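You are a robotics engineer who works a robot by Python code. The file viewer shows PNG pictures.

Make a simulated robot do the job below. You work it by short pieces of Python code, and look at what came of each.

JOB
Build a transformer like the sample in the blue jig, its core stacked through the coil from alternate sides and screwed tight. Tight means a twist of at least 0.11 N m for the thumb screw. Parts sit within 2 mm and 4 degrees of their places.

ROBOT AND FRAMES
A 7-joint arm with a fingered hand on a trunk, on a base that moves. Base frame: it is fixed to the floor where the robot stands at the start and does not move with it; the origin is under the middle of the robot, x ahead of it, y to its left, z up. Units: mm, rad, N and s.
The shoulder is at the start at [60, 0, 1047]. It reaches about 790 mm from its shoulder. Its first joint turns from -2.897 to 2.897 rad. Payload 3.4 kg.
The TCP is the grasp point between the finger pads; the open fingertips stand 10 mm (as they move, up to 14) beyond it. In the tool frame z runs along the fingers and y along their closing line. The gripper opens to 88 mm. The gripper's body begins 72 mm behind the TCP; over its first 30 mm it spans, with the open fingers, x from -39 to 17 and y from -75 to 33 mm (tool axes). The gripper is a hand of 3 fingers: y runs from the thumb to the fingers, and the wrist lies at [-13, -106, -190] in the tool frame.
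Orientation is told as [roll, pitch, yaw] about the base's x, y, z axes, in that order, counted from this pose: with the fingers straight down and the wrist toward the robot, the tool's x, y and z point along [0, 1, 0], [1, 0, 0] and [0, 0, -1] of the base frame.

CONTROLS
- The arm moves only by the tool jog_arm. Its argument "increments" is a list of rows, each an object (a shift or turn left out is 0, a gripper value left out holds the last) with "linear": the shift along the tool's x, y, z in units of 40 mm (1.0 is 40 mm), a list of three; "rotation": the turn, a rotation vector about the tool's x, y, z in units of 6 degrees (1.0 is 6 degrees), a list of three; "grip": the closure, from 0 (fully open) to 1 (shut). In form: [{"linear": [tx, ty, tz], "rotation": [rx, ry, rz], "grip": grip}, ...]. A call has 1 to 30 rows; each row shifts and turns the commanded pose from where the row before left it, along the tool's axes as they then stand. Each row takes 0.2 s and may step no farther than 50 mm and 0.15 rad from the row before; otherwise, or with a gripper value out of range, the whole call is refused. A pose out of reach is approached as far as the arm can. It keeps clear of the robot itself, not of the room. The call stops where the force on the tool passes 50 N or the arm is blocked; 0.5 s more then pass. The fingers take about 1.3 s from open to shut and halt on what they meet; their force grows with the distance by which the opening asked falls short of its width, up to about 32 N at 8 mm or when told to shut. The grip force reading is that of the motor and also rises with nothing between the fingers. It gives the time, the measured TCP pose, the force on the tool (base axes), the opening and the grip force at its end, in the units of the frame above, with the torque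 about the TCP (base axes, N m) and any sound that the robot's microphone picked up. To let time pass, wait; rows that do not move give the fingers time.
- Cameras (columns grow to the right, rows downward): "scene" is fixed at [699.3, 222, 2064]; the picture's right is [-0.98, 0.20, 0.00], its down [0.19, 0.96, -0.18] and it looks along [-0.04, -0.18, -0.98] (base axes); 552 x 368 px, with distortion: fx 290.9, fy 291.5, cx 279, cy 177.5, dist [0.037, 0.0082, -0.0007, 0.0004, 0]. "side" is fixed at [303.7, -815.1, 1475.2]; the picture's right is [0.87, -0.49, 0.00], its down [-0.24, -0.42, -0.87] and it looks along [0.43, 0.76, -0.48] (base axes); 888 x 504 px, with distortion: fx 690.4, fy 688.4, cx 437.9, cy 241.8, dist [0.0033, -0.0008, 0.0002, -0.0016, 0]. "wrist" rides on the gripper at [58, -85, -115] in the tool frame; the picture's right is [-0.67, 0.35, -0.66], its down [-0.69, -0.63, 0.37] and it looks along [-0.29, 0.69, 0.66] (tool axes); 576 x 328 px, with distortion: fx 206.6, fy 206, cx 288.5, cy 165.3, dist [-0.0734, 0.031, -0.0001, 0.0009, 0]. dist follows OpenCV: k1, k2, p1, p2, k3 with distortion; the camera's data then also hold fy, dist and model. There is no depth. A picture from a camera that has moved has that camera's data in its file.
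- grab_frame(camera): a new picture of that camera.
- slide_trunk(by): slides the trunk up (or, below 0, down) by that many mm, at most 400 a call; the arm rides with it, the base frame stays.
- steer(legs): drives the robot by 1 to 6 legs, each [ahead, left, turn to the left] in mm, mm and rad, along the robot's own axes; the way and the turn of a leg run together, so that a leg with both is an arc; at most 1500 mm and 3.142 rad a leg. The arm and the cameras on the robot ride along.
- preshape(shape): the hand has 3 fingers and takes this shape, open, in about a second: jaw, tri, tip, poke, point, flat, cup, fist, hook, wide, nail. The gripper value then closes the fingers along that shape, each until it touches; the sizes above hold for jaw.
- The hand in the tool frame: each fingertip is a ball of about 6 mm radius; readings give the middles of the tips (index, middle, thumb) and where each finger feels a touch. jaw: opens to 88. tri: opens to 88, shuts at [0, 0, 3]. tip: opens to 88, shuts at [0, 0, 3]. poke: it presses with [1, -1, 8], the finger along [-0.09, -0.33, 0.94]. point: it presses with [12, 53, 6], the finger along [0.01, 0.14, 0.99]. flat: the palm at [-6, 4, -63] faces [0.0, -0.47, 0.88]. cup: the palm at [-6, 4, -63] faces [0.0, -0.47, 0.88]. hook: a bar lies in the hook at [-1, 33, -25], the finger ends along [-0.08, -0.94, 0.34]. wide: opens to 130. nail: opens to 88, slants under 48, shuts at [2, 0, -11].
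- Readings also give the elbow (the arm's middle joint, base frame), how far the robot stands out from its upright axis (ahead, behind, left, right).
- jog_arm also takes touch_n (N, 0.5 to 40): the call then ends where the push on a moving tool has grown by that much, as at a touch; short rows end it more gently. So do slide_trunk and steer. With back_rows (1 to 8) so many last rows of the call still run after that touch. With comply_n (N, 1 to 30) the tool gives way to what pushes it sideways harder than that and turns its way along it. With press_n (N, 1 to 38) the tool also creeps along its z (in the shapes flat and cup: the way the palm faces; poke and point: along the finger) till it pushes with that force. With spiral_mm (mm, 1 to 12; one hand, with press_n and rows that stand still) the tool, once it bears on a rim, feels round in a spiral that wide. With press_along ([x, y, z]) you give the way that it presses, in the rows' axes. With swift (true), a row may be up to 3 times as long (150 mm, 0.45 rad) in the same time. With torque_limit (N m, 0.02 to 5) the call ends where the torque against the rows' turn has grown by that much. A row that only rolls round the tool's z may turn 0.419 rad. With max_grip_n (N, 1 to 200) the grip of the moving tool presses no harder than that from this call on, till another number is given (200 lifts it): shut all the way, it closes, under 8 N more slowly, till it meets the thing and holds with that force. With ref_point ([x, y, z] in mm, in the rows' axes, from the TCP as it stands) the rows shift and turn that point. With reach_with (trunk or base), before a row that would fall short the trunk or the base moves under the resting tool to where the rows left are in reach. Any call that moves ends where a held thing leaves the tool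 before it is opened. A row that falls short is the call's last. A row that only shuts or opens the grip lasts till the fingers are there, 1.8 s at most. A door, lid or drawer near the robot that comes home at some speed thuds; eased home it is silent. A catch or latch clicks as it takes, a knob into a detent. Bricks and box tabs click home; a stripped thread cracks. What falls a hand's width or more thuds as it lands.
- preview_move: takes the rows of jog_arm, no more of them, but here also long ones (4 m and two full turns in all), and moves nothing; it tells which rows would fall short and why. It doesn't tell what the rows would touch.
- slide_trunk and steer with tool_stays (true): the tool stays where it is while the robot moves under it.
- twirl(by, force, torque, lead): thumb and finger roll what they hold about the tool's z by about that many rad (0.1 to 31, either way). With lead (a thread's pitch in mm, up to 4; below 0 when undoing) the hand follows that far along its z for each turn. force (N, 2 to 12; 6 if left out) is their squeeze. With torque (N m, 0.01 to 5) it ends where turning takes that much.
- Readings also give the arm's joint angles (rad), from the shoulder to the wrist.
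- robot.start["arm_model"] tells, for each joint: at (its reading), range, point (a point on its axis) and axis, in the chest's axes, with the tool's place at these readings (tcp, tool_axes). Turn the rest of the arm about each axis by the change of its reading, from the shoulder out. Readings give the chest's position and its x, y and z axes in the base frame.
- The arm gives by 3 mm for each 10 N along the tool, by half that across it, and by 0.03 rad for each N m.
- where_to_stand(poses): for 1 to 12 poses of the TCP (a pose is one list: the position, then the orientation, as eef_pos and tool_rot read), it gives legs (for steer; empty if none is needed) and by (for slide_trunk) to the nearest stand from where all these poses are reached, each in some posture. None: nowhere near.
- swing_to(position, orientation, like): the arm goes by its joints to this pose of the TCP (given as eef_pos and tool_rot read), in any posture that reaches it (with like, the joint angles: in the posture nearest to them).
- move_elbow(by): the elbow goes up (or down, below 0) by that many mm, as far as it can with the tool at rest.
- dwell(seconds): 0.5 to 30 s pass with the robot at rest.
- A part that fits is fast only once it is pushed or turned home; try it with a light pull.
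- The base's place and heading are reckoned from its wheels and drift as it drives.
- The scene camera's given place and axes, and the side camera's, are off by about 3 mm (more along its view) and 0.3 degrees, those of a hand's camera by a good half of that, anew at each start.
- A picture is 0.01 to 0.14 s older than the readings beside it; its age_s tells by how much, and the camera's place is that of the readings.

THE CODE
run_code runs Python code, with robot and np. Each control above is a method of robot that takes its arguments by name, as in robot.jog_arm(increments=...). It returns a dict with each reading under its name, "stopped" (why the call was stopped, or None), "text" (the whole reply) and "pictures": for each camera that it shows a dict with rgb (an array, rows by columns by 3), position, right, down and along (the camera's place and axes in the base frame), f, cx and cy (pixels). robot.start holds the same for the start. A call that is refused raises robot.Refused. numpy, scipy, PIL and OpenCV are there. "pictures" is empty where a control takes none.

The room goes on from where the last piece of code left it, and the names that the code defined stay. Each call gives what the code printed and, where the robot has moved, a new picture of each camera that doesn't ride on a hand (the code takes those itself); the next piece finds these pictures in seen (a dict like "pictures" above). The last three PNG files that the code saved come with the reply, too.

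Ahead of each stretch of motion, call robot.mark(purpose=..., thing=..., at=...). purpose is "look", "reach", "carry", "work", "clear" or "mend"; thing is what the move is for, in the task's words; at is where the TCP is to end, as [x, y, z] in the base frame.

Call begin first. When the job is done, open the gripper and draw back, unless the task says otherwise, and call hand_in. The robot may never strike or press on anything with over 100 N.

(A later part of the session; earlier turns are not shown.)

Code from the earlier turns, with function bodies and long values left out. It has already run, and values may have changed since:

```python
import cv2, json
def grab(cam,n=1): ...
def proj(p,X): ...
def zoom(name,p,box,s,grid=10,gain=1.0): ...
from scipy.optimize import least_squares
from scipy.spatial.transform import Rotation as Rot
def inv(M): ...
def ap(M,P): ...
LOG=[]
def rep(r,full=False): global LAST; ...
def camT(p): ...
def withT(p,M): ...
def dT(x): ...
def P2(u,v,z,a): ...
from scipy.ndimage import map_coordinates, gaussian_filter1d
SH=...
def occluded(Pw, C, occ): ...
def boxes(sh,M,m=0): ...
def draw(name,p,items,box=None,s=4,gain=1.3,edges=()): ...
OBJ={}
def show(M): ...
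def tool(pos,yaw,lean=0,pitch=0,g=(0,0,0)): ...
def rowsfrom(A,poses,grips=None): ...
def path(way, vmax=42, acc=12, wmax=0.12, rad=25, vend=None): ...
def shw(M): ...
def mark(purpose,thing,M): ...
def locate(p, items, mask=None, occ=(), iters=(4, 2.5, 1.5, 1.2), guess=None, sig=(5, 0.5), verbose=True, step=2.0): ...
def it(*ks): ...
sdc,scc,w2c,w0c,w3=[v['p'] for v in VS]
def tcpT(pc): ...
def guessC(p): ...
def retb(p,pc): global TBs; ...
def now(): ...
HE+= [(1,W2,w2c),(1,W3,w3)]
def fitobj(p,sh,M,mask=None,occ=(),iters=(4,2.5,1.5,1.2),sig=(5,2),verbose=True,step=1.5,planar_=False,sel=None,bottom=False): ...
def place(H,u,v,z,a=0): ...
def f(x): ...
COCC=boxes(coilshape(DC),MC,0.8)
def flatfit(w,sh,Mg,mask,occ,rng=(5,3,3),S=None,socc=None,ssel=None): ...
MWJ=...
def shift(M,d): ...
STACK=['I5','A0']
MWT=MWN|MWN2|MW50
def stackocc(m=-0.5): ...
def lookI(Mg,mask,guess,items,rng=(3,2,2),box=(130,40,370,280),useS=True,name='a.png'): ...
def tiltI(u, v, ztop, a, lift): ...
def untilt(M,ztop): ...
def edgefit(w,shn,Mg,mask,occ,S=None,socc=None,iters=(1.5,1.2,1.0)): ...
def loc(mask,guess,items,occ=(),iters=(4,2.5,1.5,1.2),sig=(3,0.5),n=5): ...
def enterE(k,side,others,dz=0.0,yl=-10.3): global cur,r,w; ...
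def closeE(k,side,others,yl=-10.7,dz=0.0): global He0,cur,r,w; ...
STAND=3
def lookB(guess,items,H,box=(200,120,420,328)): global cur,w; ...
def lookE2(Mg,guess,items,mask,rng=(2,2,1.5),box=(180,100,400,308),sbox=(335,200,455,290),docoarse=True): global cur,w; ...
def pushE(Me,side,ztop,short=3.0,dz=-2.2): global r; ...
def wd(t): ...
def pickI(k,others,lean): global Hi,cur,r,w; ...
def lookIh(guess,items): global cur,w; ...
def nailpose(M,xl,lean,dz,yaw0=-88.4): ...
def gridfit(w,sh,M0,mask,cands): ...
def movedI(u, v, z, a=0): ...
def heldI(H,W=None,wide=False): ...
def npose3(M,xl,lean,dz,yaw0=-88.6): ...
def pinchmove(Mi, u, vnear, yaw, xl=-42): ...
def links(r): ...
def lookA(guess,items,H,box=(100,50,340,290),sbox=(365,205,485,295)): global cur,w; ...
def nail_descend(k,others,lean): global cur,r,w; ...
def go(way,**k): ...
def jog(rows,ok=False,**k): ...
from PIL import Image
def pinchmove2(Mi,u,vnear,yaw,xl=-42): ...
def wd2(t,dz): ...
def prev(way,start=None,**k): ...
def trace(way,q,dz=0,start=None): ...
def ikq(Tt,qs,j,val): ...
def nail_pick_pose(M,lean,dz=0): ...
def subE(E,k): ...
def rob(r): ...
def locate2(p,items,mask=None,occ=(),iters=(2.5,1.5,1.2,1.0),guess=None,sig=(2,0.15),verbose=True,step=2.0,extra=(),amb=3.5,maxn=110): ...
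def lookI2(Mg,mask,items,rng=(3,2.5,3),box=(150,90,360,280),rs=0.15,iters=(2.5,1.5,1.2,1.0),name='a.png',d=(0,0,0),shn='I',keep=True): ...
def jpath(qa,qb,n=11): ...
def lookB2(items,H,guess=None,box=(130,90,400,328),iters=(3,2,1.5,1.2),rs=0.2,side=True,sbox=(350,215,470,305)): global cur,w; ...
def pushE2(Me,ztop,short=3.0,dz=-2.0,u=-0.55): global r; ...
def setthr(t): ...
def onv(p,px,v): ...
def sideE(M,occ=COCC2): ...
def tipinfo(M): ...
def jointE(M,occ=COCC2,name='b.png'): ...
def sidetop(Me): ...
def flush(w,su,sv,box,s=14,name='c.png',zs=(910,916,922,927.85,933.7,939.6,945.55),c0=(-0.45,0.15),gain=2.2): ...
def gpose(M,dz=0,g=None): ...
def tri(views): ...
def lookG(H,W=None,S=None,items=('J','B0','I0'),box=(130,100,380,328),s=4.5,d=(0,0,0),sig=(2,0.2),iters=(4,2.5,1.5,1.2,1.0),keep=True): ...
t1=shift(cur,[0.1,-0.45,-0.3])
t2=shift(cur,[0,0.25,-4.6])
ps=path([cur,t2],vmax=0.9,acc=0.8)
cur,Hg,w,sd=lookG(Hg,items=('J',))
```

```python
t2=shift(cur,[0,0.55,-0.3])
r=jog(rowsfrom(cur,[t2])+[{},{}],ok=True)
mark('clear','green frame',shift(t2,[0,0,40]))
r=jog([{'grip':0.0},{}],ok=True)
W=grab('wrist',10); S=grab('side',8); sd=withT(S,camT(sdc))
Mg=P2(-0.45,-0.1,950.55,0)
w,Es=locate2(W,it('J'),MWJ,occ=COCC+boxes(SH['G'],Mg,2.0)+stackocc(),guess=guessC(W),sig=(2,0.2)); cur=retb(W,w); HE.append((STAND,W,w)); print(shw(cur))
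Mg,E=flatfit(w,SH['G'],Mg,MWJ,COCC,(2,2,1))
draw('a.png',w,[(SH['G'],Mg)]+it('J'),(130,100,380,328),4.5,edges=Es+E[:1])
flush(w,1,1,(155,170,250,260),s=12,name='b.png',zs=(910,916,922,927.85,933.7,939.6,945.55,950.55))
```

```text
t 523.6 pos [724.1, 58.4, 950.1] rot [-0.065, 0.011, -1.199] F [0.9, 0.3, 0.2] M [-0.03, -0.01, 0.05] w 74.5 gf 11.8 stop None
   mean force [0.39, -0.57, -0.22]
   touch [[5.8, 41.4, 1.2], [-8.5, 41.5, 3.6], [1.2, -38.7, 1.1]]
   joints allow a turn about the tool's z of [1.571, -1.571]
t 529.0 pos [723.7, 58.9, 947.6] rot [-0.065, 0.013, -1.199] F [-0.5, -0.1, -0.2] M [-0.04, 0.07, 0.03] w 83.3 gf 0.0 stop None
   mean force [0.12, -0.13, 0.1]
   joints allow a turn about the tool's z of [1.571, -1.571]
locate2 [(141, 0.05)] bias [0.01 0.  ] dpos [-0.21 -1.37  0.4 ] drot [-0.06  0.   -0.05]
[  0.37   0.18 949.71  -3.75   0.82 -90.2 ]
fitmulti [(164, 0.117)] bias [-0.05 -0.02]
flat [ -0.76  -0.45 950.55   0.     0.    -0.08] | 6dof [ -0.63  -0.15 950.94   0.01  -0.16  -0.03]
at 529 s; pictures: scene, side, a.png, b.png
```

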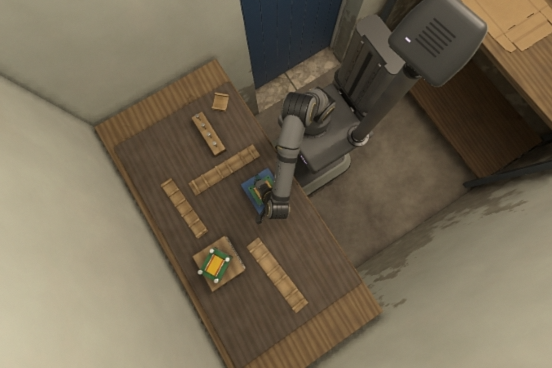

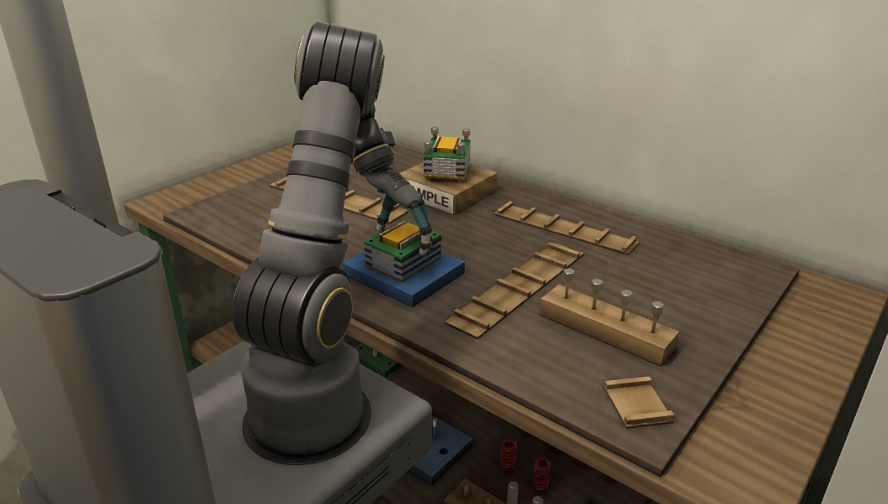

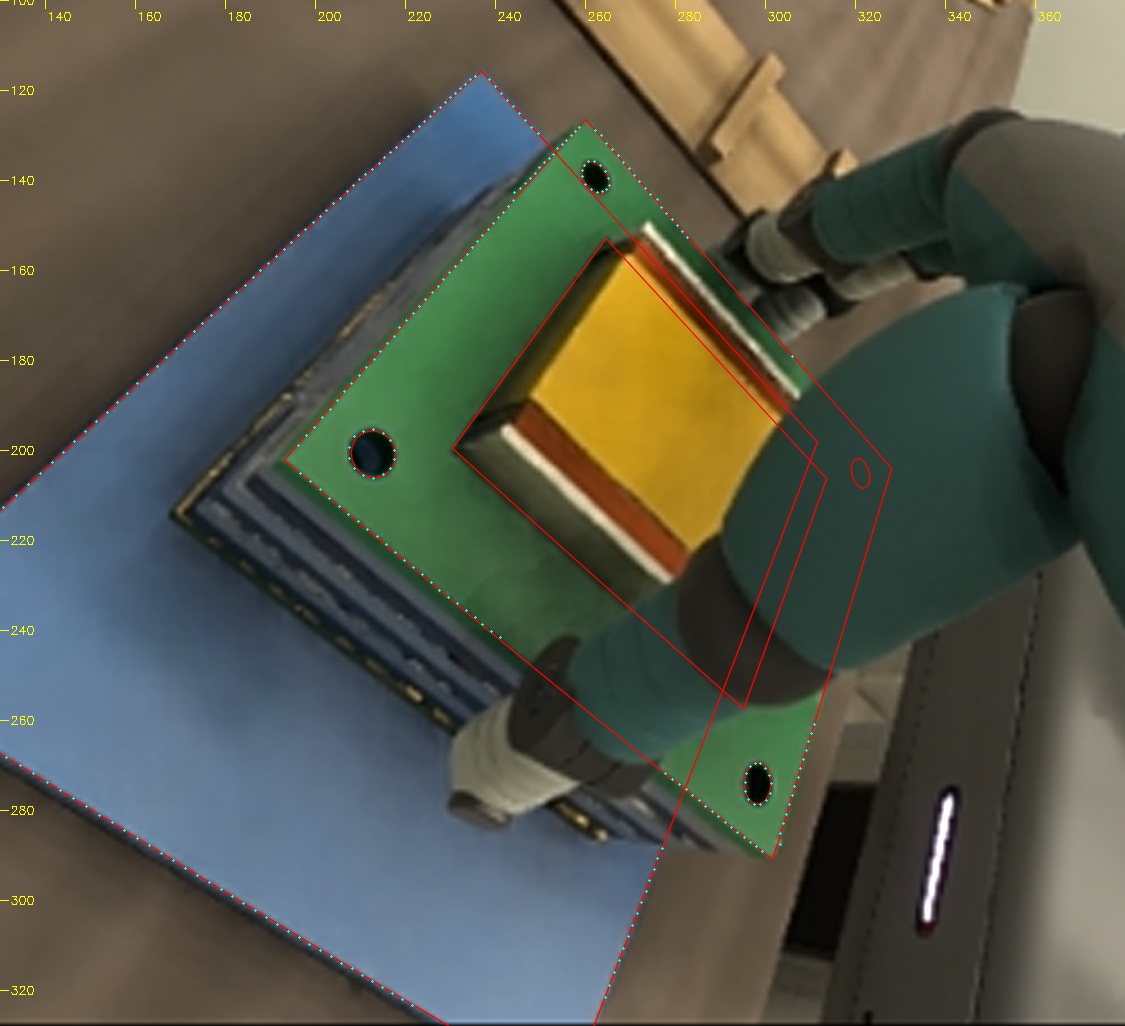

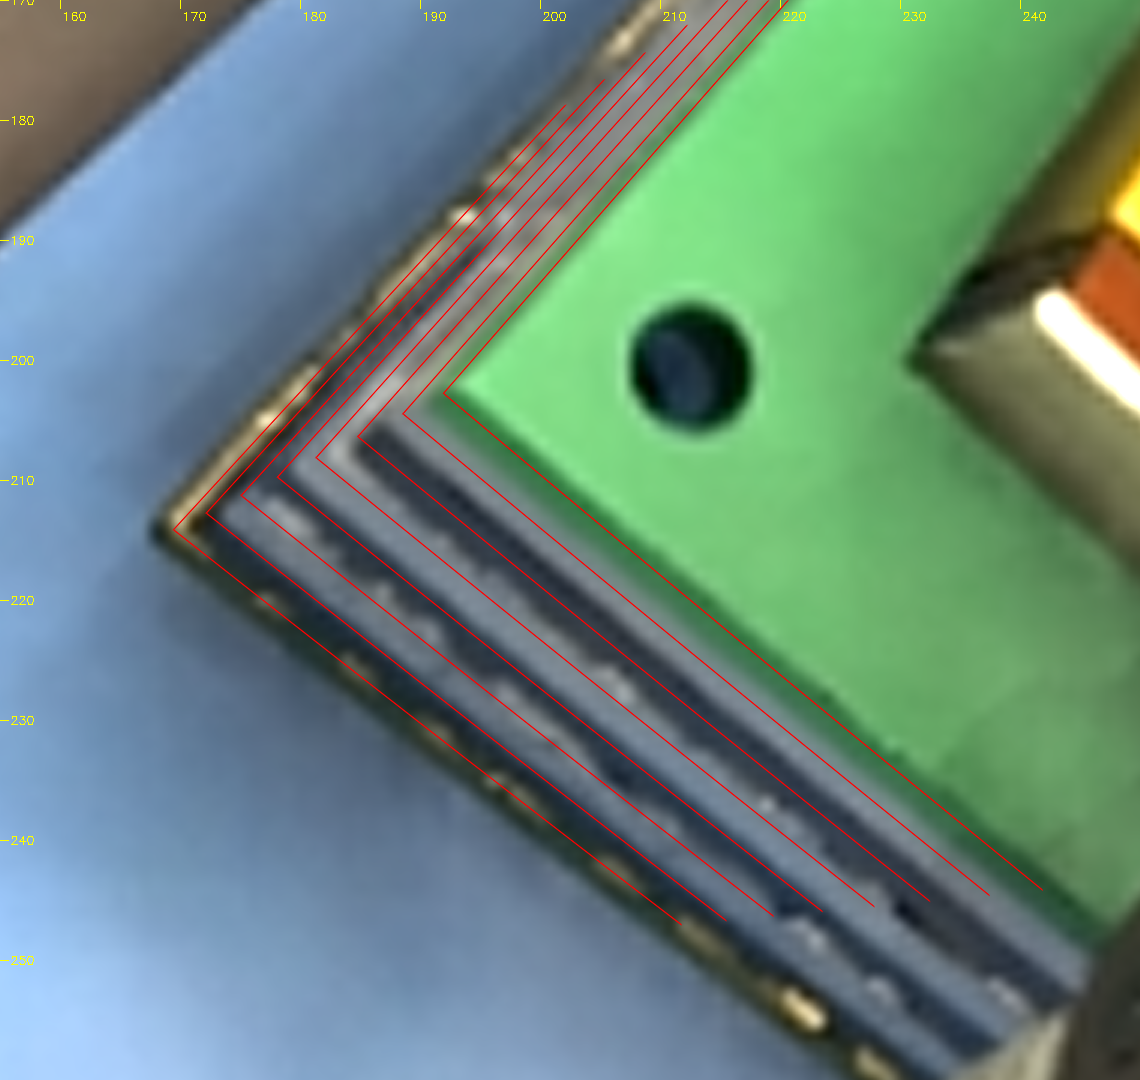

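```python
OBJ['G']=('G',P2(-0.68,-0.3,950.7,-0.05)); STACK.append('G')
SCR=[np.array([64,v,958.7]) for v in (-263,-307.7,-352.8,-397.7)]
def circ(c,r,n=40):
    a=np.linspace(0,2*np.pi,n); return np.array(c)+np.c_[r*np.cos(a),r*np.sin(a),0*a]
def overlay(name,p,curves,box,s,gain=1.4,pts=()):
    o=zoom(None,p,box,s,gain=gain)
    for L in curves: cv2.polylines(o,[np.round((proj(p,L)-box[:2])*s*16).astype(np.int32)],False,(255,0,0),1,cv2.LINE_AA,4)
    for m in pts: cv2.circle(o,tuple(np.round((np.array(m)-box[:2])*s).astype(int)),1,(0,255,255),-1)
    Image.fromarray(o).save(name)
cv=[]
for c in SCR: cv+=[circ(c,7.5),circ(c-[0,0,12],7.5),circ(c-[0,0,24],4.25),circ(c-[0,0,45.7],2.1)]
overlay('a.png',sd,cv,(555,260,675,345),11)
zoom('b.png',S,(555,260,675,345),11,gain=1.5)
print(sd['position'])
for l in LOG:
    if l.get('shape')=='tip' and 'fingertips' in l: print(l['time_s'],l['gripper_width'],l['finger_force'],l['fingertips'],l.get('touch'))
```

```text
[-714.45 -651.76 1476.82]
141.1 82.3 0.1 [[0.1, 49.2, 1.4], [-8.3, -3.4, -35.5], [0.3, -48.7, 0.8]] None
144.7 28.9 0.0 [[0.0, 19.8, 2.9], [-7.4, -3.0, -40.1], [0.3, -20.6, 1.7]] None
146.7 11.1 8.4 [[0.2, 10.1, 2.5], [-6.9, -2.8, -45.6], [-0.1, -14.9, 2.1]] [[-0.3, 6.8, 2.9], None, [-0.2, -8.8, 2.4]]
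148.2 11.0 7.7 [[0.2, 10.1, 2.5], [-6.7, -1.8, -49.3], [-0.1, -14.9, 2.1]] [[0.0, 7.0, 3.6], None, [-0.9, -7.6, 2.6]]
154.1 8.9 8.1 [[0.8, 10.1, 3.6], [-6.7, -1.8, -49.3], [1.2, -12.6, 1.4]] [[1.0, 8.6, 4.0], None, [1.4, -8.3, 2.7]]
156.8 28.6 0.1 [[-1.5, 20.2, 2.6], [-6.6, -2.5, -40.1], [-0.5, -19.4, 2.1]] [[-5.2, 21.1, 9.3], None, None]
158.7 27.6 0.1 [[0.1, 19.4, 2.2], [-6.6, -2.5, -40.1], [0.2, -19.4, 2.6]] None
161.9 15.0 8.0 [[0.4, 12.3, 3.1], [-7.0, -3.5, -45.9], [0.2, -11.7, 2.5]] [[0.3, 8.8, 3.2], None, [0.2, -7.1, 2.1]]
164.2 15.4 7.7 [[0.4, 12.3, 3.1], [-6.8, -1.8, -49.0], [0.2, -11.7, 2.5]] [[0.2, 9.1, 3.4], None, [0.7, -6.9, 2.2]]
165.0 15.4 7.8 [[0.4, 12.3, 3.1], [-6.8, -1.8, -49.0], [0.2, -11.7, 2.5]] [[0.0, 9.1, 3.4], None, [-0.3, -7.4, 2.5]]
165.7 16.0 8.4 [[0.4, 12.3, 3.1], [-6.8, -1.8, -49.0], [0.2, -11.7, 2.5]] [[-0.3, 8.1, 2.1], None, [0.5, -8.5, 2.3]]
167.5 22.3 0.0 [[-0.1, 17.2, 3.8], [-7.6, -4.2, -41.0], [0.0, -18.3, 2.4]] None
171.7 39.5 0.0 [[-0.1, 25.4, 2.4], [-7.0, -2.9, -40.3], [-0.5, -25.8, 1.1]] None
173.0 39.3 0.0 [[-0.1, 25.4, 2.4], [-7.0, -2.9, -40.3], [-0.5, -25.8, 1.1]] None
177.2 39.3 0.1 [[-0.1, 25.4, 2.4], [-7.0, -2.9, -40.3], [-0.5, -25.8, 1.1]] None
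204.9 84.8 0.3 [[1.6, 45.9, 3.3], [-7.6, -1.9, -38.0], [0.4, -50.1, 1.0]] None
208.3 23.1 0.1 [[-0.8, 18.1, 4.1], [-8.2, -3.3, -39.0], [-0.6, -19.5, 3.3]] None
210.2 11.1 7.8 [[0.0, 8.7, 3.0], [-6.9, -3.2, -44.6], [-0.2, -13.9, 2.3]] [[-0.4, 7.7, 3.9], None, [-0.2, -10.1, 2.7]]
213.1 0.1 0.5 [[1.6, 2.8, 3.9], [-6.4, -3.2, -40.3], [0.9, -8.2, 2.9]] None
at 529 s; pictures: a.png, b.png
```

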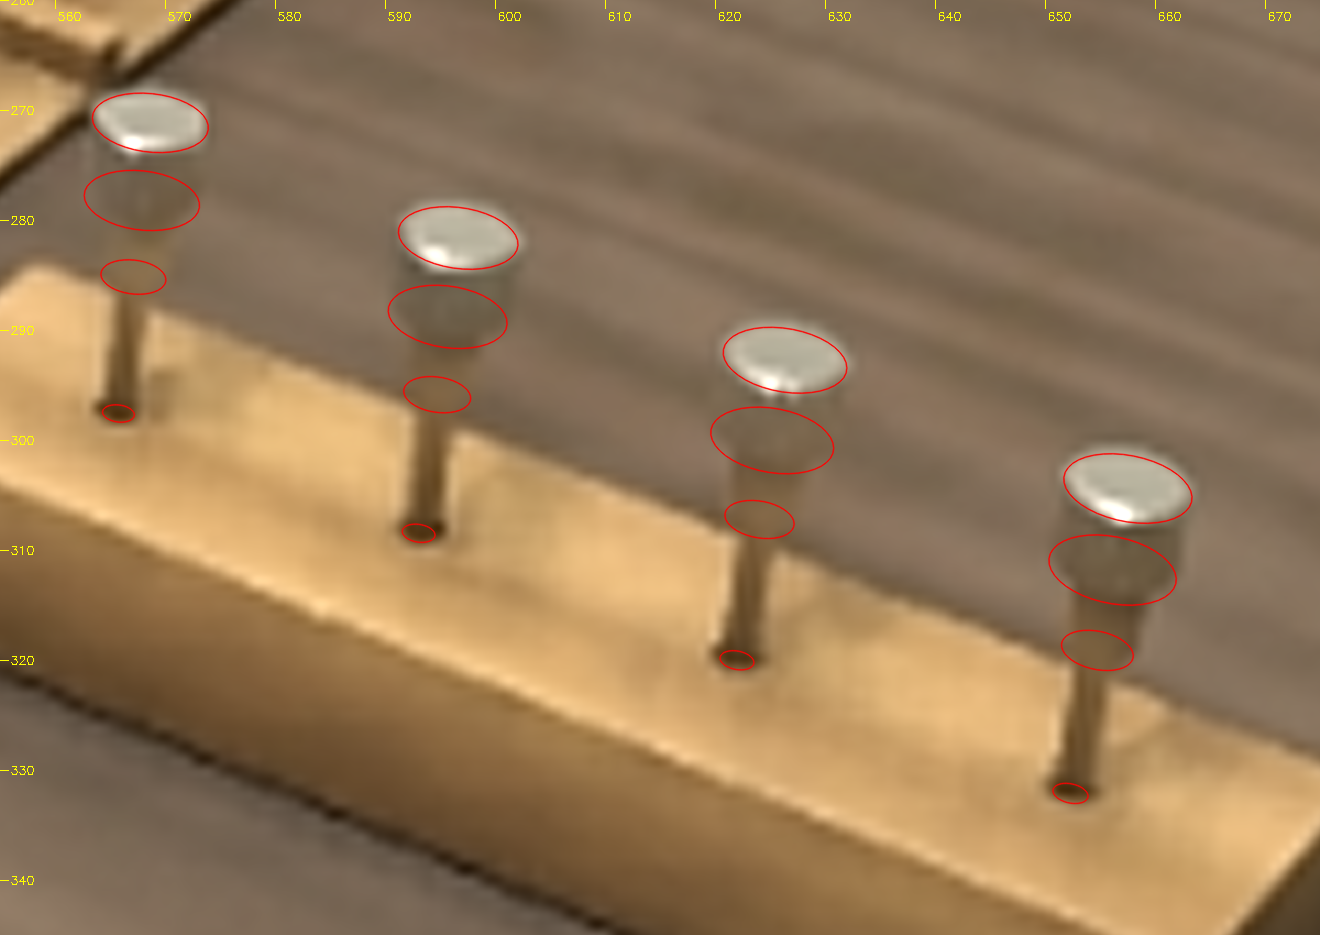

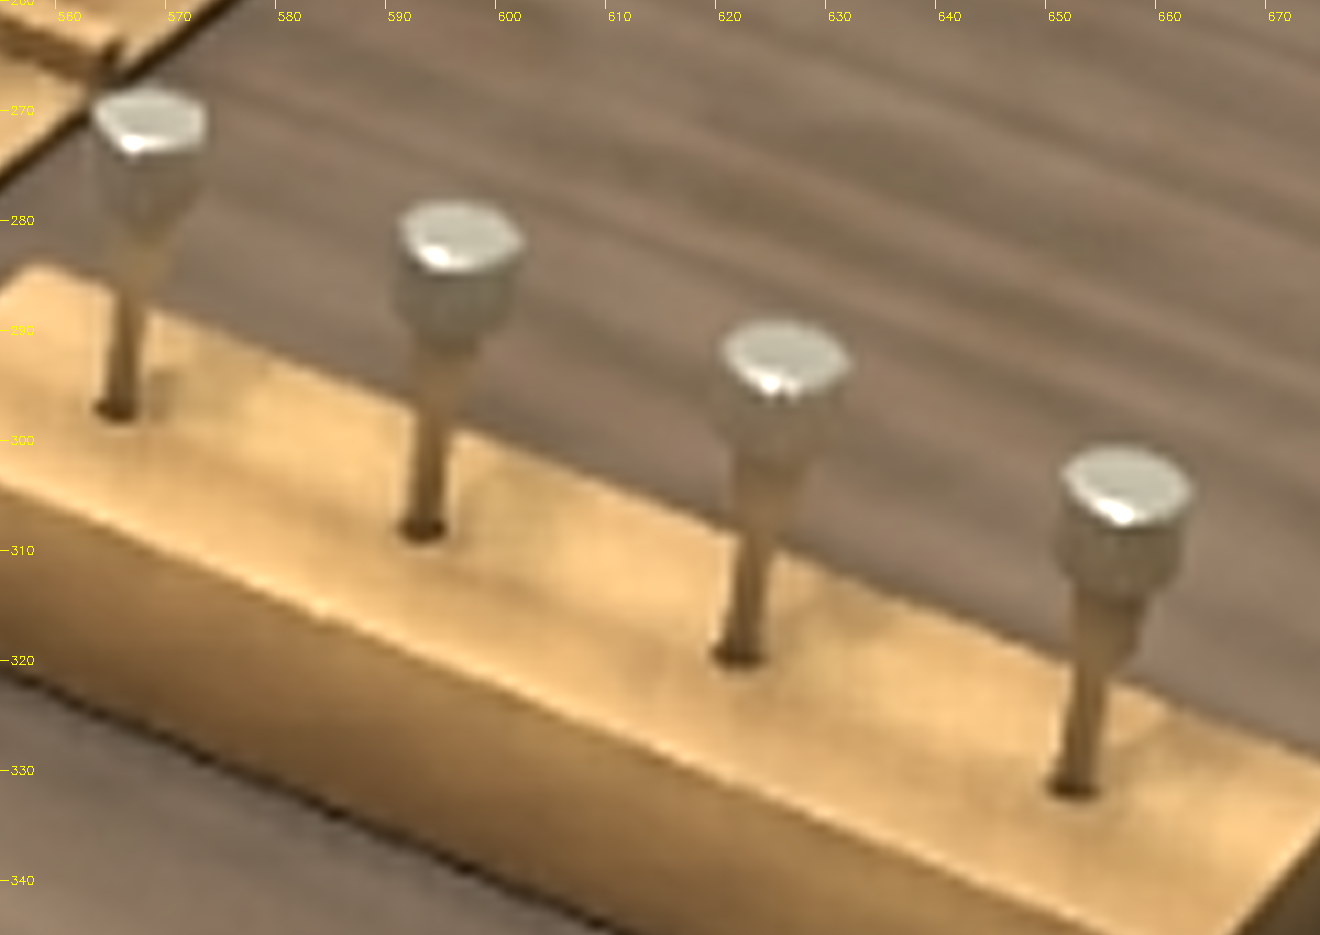

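```python
GS=np.array([0.1,0,2.7])
def spose(top,depth=5.5,yaw=-90): return tool(np.array(top)-[0,0,depth],yaw,0,0,GS)
up=tool([cur[0,3],cur[1,3]-2,992],-90)
ps=path([cur,shift(cur,[0,0,14]),up],vmax=20,acc=5,rad=5)
r=jog(rowsfrom(cur,ps),ok=True)
r=robot.preshape(shape='tip'); rep(r)
cur=now(); gp=spose(SCR[0]); hov=shift(gp,[0,0,20])
mark('reach','thumb screw',gp)
ps=path([cur,shift(hov,[-8,30,18]),hov],vmax=40,acc=9,rad=20,vend=6)
r=jog(rowsfrom(cur,ps,[1-30/88]*len(ps))+[{}],ok=True); print(r['joint angles'],r['fingertips'],shw(now()))
W=grab('wrist',8); S=grab('side',6); sd=withT(S,camT(sdc))
zoom('a.png',W,(0,0,576,328),2.4,grid=50,gain=1.2); zoom('b.png',S,(520,200,660,340),7,gain=1.4)
```

```text
t 530.7 pos [725.2, 56.6, 992.3] rot [-0.005, 0.002, -1.197] F [-0.3, 0.8, 0.5] M [-0.04, 0.0, -0.01] w 83.3 gf 0.1 stop None
   joints allow a turn about the tool's z of [1.396, -1.745]
t 531.6 pos [725.2, 56.6, 992.2] rot [-0.005, 0.001, -1.197] F [0.5, 0.9, 0.6] M [0.03, -0.01, 0.0] w 81.3 gf 0.0 stop None
t 534.7 pos [883.7, -162.4, 975.1] rot [-0.002, -0.003, -1.189] F [-0.1, 0.0, 0.3] M [0.04, -0.02, 0.04] w 29.7 gf 0.1 stop None
   joints allow a turn about the tool's z of [1.745, -1.047]
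[0.183, 0.281, 0.169, 1.84, -0.778, 1.145, 1.925] [[0.4, 20.5, 3.5], [-6.9, -3.3, -39.4], [-0.2, -22.2, 3.1]] [  65.94 -263.7   977.42    0.03    0.07  -89.73]
at 535 s; pictures: scene, side, a.png, b.png
```

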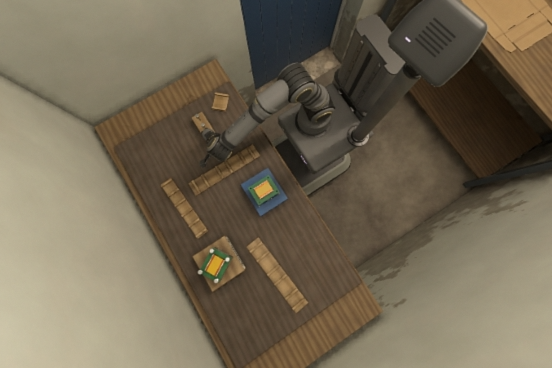

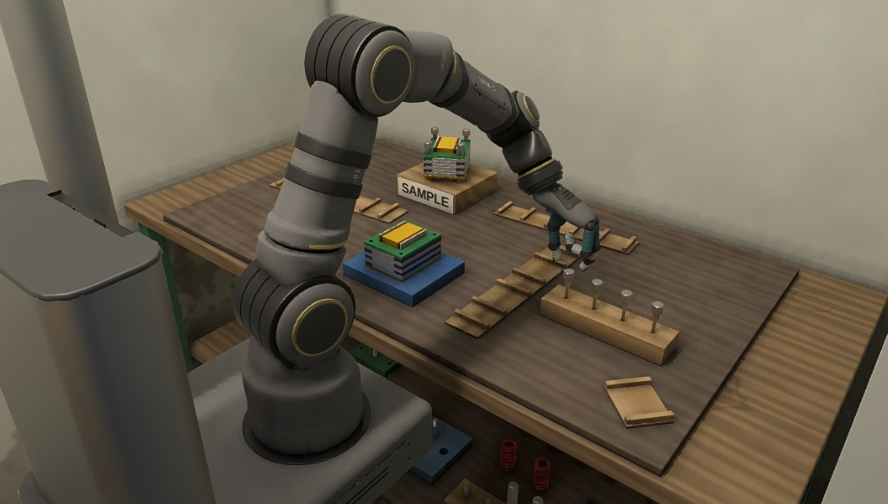

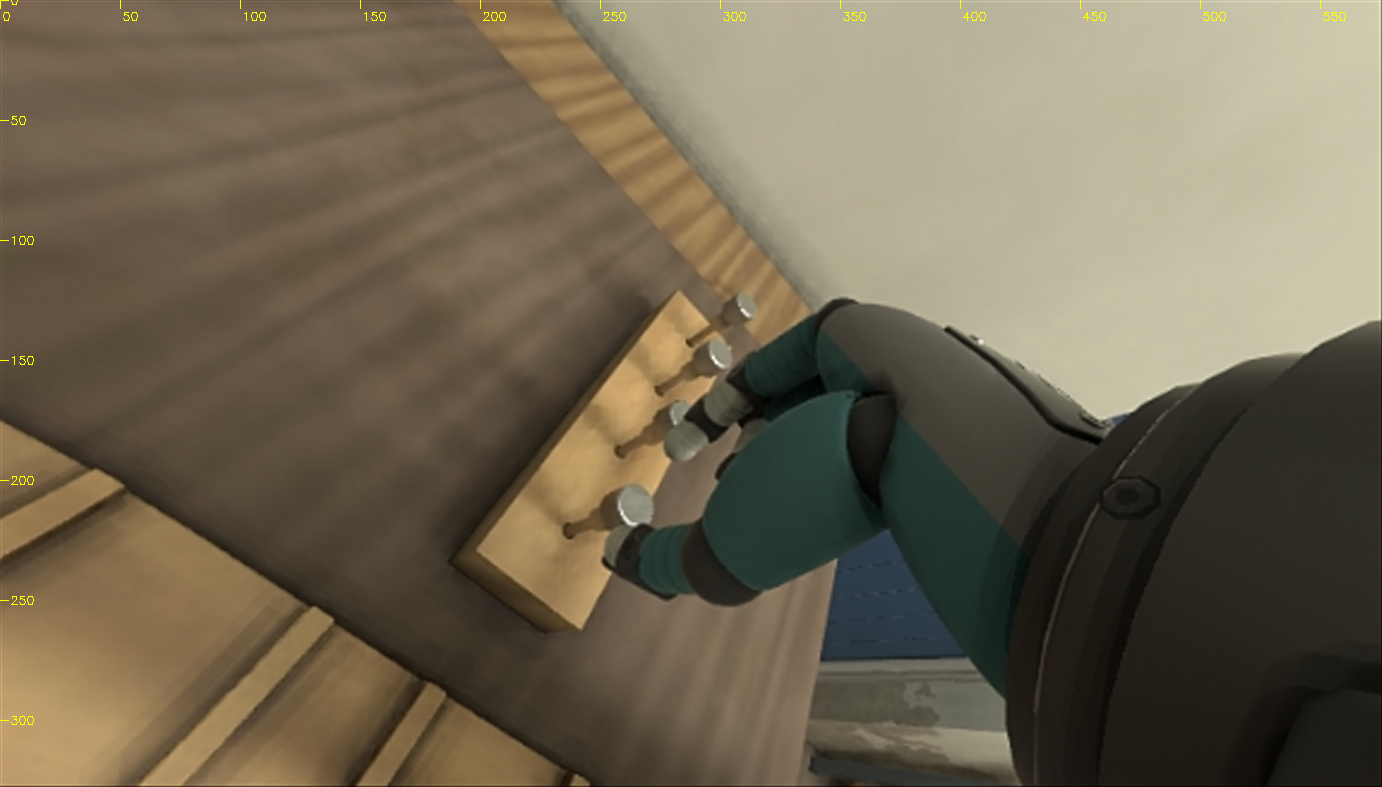

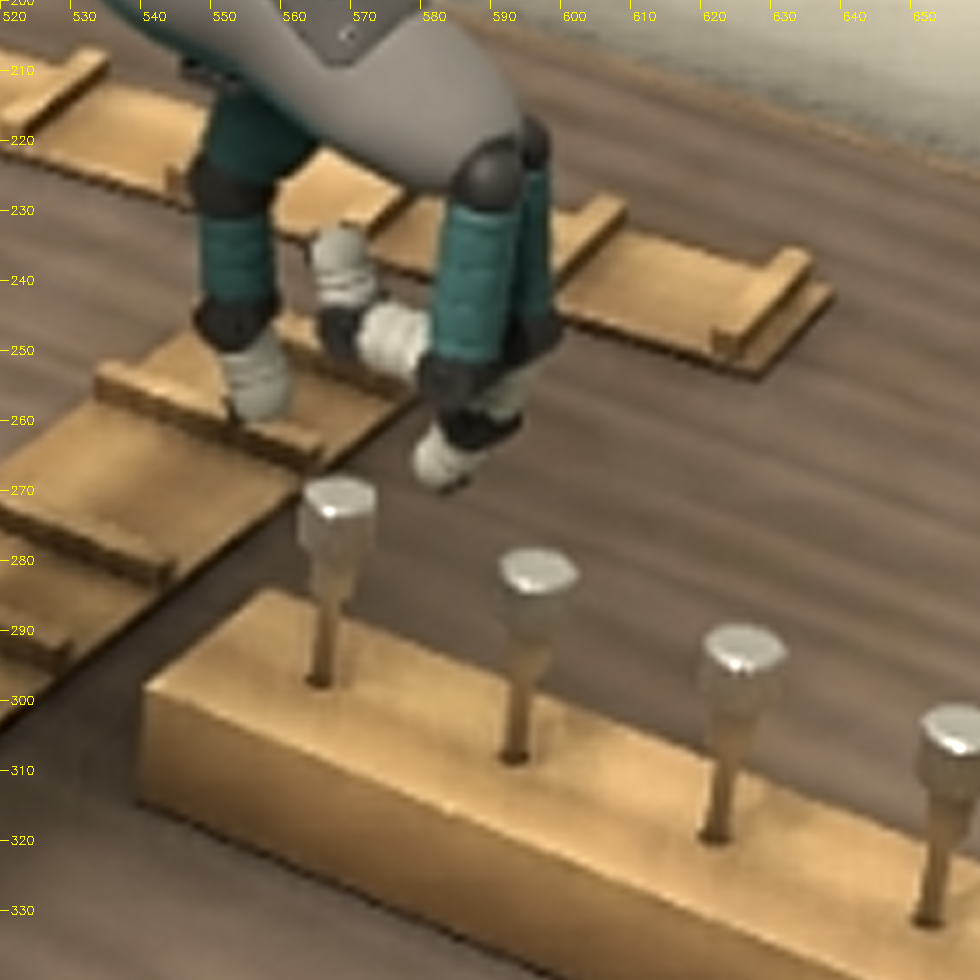

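```python
SD=dict(rh=7.5,rn=4.25,rs=2.0,hh=12.0,hn=24.0,L=74.0)
def spts(M,C,D=None,zmin=-1e9,tip=False,parts='thns'):
    # points, outward normals, tangents on the outline of a screw (origin head top, z up) seen from C
    D=SD if D is None else D; c=ap(inv(M),C); a0=np.arctan2(c[1],c[0]); rho=np.hypot(c[0],c[1]); P=[];N=[];Tg=[];K=[]
    if 't' in parts:
        for a in a0+np.radians(np.arange(90,271,10)): n=np.array([np.cos(a),np.sin(a),0]); P.append(n*D['rh']);N.append(n);Tg.append([-n[1],n[0],0]);K.append('t')
    if 'f' in parts:
        for a in a0+np.radians(np.arange(-80,81,10)): n=np.array([np.cos(a),np.sin(a),0]); P.append(n*D['rh']);N.append(n);Tg.append([-n[1],n[0],0]);K.append('f')
    for k,rr,zs in (('h',D['rh'],np.linspace(-1.5,-D['hh']+1,7)),('n',D['rn'],np.linspace(-D['hh']-5,-D['hn']+0.5,5)),('s',D['rs'],np.arange(-D['hn']-5,-D['L']+1,-1.5))):
        if k not in parts: continue
        for sg in (-1,1):
            a=a0+sg*np.arccos(rr/rho); n=np.array([np.cos(a),np.sin(a),0])
            for z in zs: P.append(n*rr+[0,0,z]);N.append(n);Tg.append([0,0,1]);K.append(k)
    if 'b' in parts:
        for a in a0+np.radians(np.r_[np.arange(-80,-44,10),np.arange(50,81,10)]): n=np.array([np.cos(a),np.sin(a),0]); P.append(n*D['rh']+[0,0,-D['hh']]);N.append(n);Tg.append([-n[1],n[0],0]);K.append('b')
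    if tip:
        for a in a0+np.radians(np.arange(-40,41,20)): n=np.array([np.cos(a),np.sin(a),0]); P.append(n*D['rs']+[0,0,-D['L']]);N.append(n);Tg.append([-n[1],n[0],0]);K.append('e')
    P,N,Tg,K=map(np.array,(P,N,Tg,K)); ok=ap(M,P)[:,2]>zmin
    return P[ok],N[ok],Tg[ok].astype(float),K[ok]
def edgesearch(p,Pw,Nw,Tw,R,mask=None,thr=4):
    a=proj(p,Pw); t=proj(p,Pw+0.1*Tw)-a; t/=np.linalg.norm(t,axis=1,keepdims=True)+1e-12
    n=np.c_[t[:,1],-t[:,0]]; nn=proj(p,Pw+0.1*Nw)-a; n*=np.where((n*nn).sum(1)<0,-1,1)[:,None]
    ss=np.arange(-R-1.5,R+1.51,0.2); prof=0
    for tt in (-0.5,0,0.5):
        xy=a[:,None,:]+n[:,None,:]*ss[None,:,None]+tt*t[:,None,:]
        prof=prof+cv2.remap(p['f32'],xy[...,0].astype(np.float32),xy[...,1].astype(np.float32),cv2.INTER_CUBIC)/3
    g=np.linalg.norm(gaussian_filter1d(prof,2.0,axis=1,order=1,mode='nearest'),axis=2)/0.2/1.732
    pk=(g[:,1:-1]>g[:,:-2])&(g[:,1:-1]>=g[:,2:])&(np.abs(ss[1:-1])<=R)
    sc_=np.where(pk,g[:,1:-1]*np.exp(-ss[1:-1]**2/(2*(0.6*R)**2)),0); j=sc_.argmax(1)+1; ii=np.arange(len(a)); good=(sc_.max(1)>0)&(g[ii,j]>thr)
    den=g[ii,j-1]-2*g[ii,j]+g[ii,j+1]; den[np.abs(den)<1e-9]=-1e-9; off=ss[j]+0.1*(g[ii,j-1]-g[ii,j+1])/den
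    if mask is not None:
        ai=np.clip(np.round(a).astype(int),0,[mask.shape[1]-1,mask.shape[0]-1]); good&=~mask[ai[:,1],ai[:,0]]
    return good,a+n*off[:,None],n,np.clip(g[ii,j]/15,0.3,1),off
def sfit(views,M,iters=(2.5,1.5,1.2),sig=(3,3,3,3),zmin=-1e9,tip=False,parts='thns',verbose=True,occ=()):
    M0=M.copy()
    for R in iters:
        Es=[]
        for p,mask,wt in views:
            P,N,Tg,K=spts(M,p['position'],zmin=zmin,tip=tip,parts=parts); Pw=ap(M,P)
            good,m,n,ww,off=edgesearch(p,Pw,N@M[:3,:3].T,Tg@M[:3,:3].T,R*min(1,1.0 if p['f']<300 else 0.7),mask)
            if len(occ): good&=~occluded(Pw,p['position'],occ)
            Es.append(dict(P=P[good],m=m[good],n=n[good],w=ww[good]*wt,K=K[good],off=off[good]))
        mk=lambda x: M@dT(np.r_[x[:3],x[3:5]*1e-2,0])
        def f(x):
            Mn=mk(x); D=inv(M0)@Mn
            return np.concatenate([(((proj(v[0],ap(Mn,E['P']))-E['m'])*E['n']).sum(1)+x[5+i])*E['w']/0.3 for i,(v,E) in enumerate(zip(views,Es)) if len(E['P'])]+[D[:3,3]/sig[:3],Rot.from_matrix(D[:3,:3]).as_rotvec()[:2]/np.radians(sig[3]),x[5:]/0.2])
        s=least_squares(f,np.zeros(5+len(views)),loss='soft_l1',max_nfev=25); M=mk(s.x)
    if verbose:
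        for (p,_,_),E in zip(views,Es):
            rr=((E['m']-proj(p,ap(M,E['P'])))*E['n']).sum(1); print(' sfit',{str(k):(int((E['K']==k).sum()),round(float(np.median(rr[E['K']==k])),2)) for k in np.unique(E['K'])},end='')
        print(' sd',np.sqrt(np.diag(np.linalg.pinv(s.jac.T@s.jac)))[:5]*[1,1,1,.57,.57])
    return M,Es
def scurves(M,C,D=None):
    D=SD if D is None else D; c=ap(inv(M),C); a0=np.arctan2(c[1],c[0]); rho=np.hypot(c[0],c[1]); out=[ap(M,circ([0,0,0],D['rh'])),ap(M,circ([0,0,-D['L']],D['rs']))]
    for rr,z0,z1 in ((D['rh'],0,-D['hh']),(D['rn'],-D['hh'],-D['hn']),(D['rs'],-D['hn'],-D['L'])):
        for sg in (-1,1):
            a=a0+sg*np.arccos(rr/rho); out.append(ap(M,np.array([[rr*np.cos(a),rr*np.sin(a),z] for z in np.linspace(z0,z1,5)])))
        aa=a0+np.linspace(-1.57,1.57,15); out.append(ap(M,np.c_[rr*np.cos(aa),rr*np.sin(aa),z1+0*aa]))
    return out
SH['K']=dict(loops=[np.array([[-25.,-95],[25,-95],[25,95],[-25,95]])],holes=[],t=30,boxes=[(-25,25,-95,95)])
MK=P2(65,-329.8,913,0)
MK,E=fitobj(sd,SH['K'],MK,planar_=True,iters=(2,1.2,1)); print(show(MK)); OBJ['K']=('K',MK)
draw('b.png',sd,it('K'),(530,270,690,370),8,edges=[E])
g=guessC(W)
w,Es=locate(W,it('K'),MWT,guess=g,sig=(4,0.15),iters=(4,2.5,1.5,1.2)); c=tcpT(w); print(shw(c))
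draw('a.png',w,it('K'),(180,110,330,275),6,edges=Es)
zoom('c.png',W,(225,170,305,255),12,gain=1.3)
```

```text
fit n 298 mad 0.066 bias [0.03 0.  ] sd [   0.06    0.07 1000.    570.    570.      0.05]
[  64.59 -330.02  913.      0.      0.     -0.05]
locate n 136 mad 0.035 bias [-0.02  0.  ] dpos [ 1.08  0.89 -0.33] drot [ 0.01  0.04 -0.11]
[  66.76 -262.67  977.11   -0.02    0.09  -89.85]
at 535 s; pictures: b.png, a.png, c.png
```

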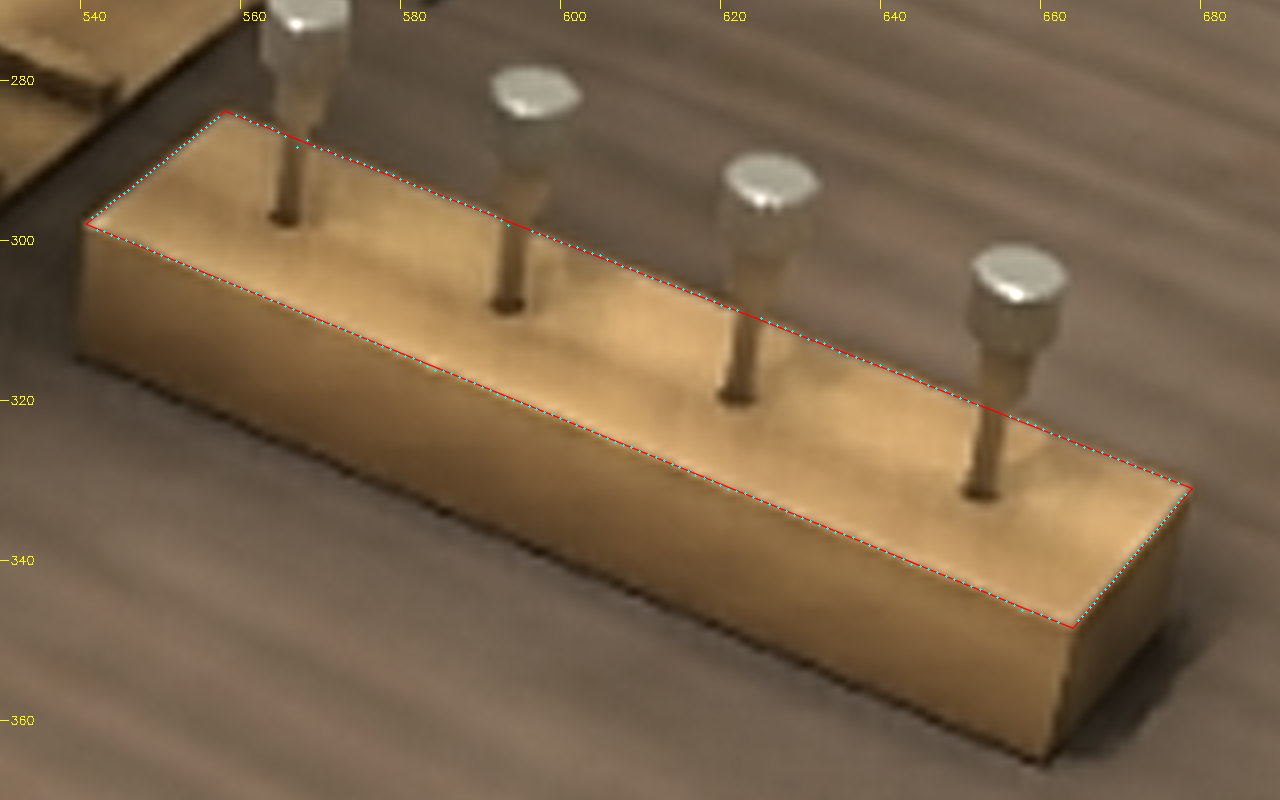

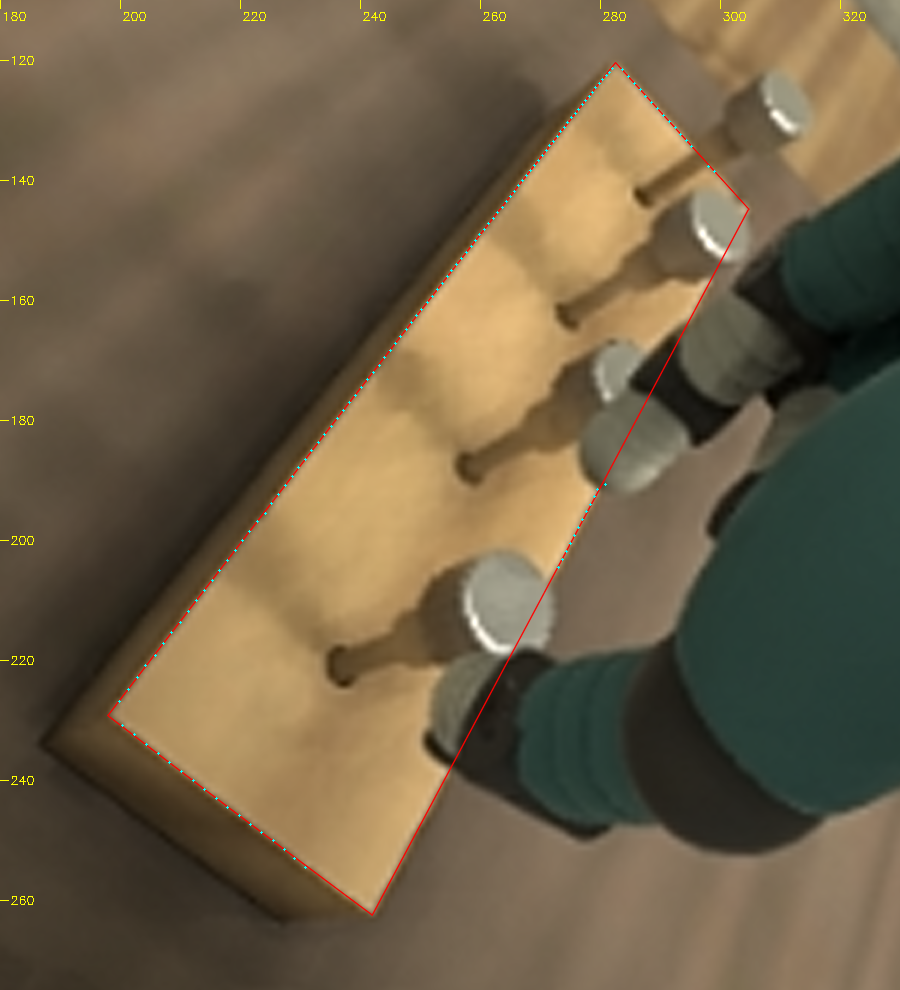

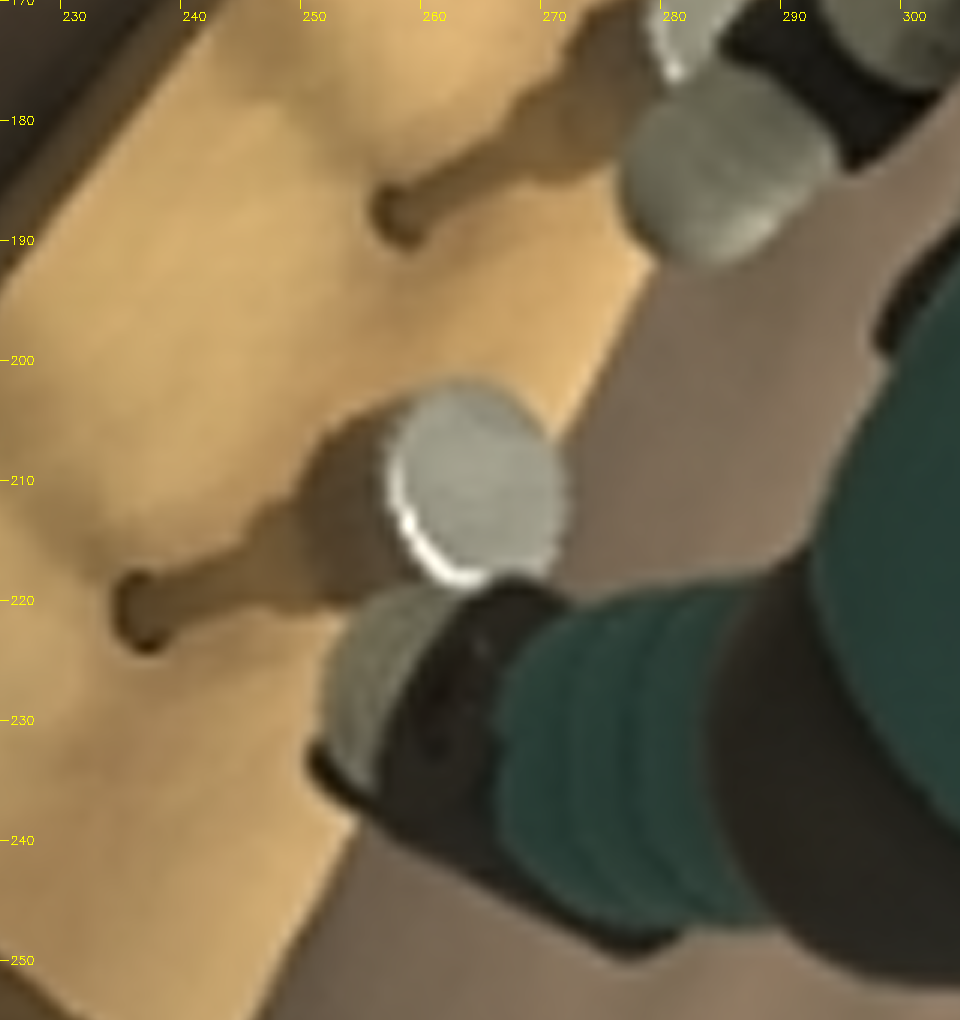

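```python
def polymask(*polys,dil=1):
    m=np.zeros((328,576),np.uint8)
    for P_ in polys: cv2.fillPoly(m,[np.round(np.array(P_)).astype(np.int32)],1)
    return cv2.dilate(m,np.ones((2*dil+1,2*dil+1),np.uint8))>0
MS30=polymask([(250,234),(252,226),(256,220),(263,218),(269,217),(274,220),(287,217),(292,214),(296,200),(299,193),(305,187),(305,178),(296,184),(285,192),(279,190),(276,183),(280,176),(285,174),(294,163),(303,155),(312,146),(340,126),(360,122),(576,122),(576,328),(410,328),(365,218),(315,251),(298,252),(286,247),(277,250),(256,239)])
w,Es=locate(W,it('K'),MS30,guess=g,sig=(4,0.15),iters=(4,2.5,1.5,1.2)); cur=retb(W,w); HE.append((STAND,W,w)); print(shw(cur))
SM=[]
for i in range(4):
    M=P2(64.6,-262.5-45*i,958.7,0)
    M,Es=sfit([(w,MS30,1),(sd,None,0.8)],M,zmin=917,parts='thnsb'); print(i,show(M),'at block',ap(M,[0,0,-45.7])); SM.append(M)
    if i==0: E0=Es
overlay('a.png',w,sum([scurves(M,w['position']) for M in SM],[]),(225,160,305,245),12,pts=E0[0]['m'])
overlay('b.png',sd,sum([scurves(M,sd['position']) for M in SM],[]),(555,260,675,345),11,pts=E0[1]['m'])
```

```text
locate n 166 mad 0.059 bias [0.08 0.  ] dpos [1.2  0.95 0.46] drot [ 0.1   0.05 -0.06]
[  66.95 -262.48  977.77   -0.02    0.17  -89.8 ]
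 sfit {'b': (4, -0.51), 'h': (7, 0.32), 'n': (6, 0.19), 's': (18, 0.36), 't': (15, 0.25)} sfit {'b': (4, -0.35), 'h': (14, 0.23), 'n': (10, 0.14), 's': (18, 0.05), 't': (19, -0.08)} sd [0.13 0.16 0.16 0.52 0.44]
0 [  64.73 -262.5   958.81   -0.35    0.2    -0.  ] at block [  64.57 -262.78  913.11]
 sfit {'b': (4, -0.02), 'h': (7, 0.43), 'n': (7, 0.24), 's': (18, 0.17), 't': (6, 0.1)} sfit {'b': (3, -0.48), 'h': (4, -0.63), 'n': (5, 0.02), 's': (17, 0.22), 't': (19, 0.02)} sd [0.2  0.22 0.2  0.5  0.46]
1 [  64.12 -308.11  959.03    0.98   -1.48   -0.01] at block [  65.3  -307.33  913.35]
 sfit {'b': (8, -0.24), 'h': (12, 0.19), 'n': (10, 0.13), 's': (19, 0.12), 't': (15, -0.24)} sfit {'b': (1, -0.31), 'h': (7, 0.39), 'n': (8, 0.01), 's': (19, 0.15), 't': (19, -0.19)} sd [0.15 0.22 0.17 0.47 0.35]
2 [  64.58 -353.07  959.39    0.95   -0.83   -0.01] at block [  65.23 -352.31  913.7 ]
 sfit {'b': (8, -0.42), 'h': (14, 0.09), 'n': (10, -0.11), 's': (18, 0.09), 't': (19, 0.03)} sfit {'b': (8, -0.2), 'h': (12, -0.09), 'n': (10, 0.03), 's': (18, 0.14), 't': (19, -0.21)} sd [0.14 0.16 0.13 0.42 0.34]
3 [  64.62 -397.68  959.29    0.38   -0.84   -0.  ] at block [  65.29 -397.38  913.6 ]
at 535 s; pictures: a.png, b.png
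```

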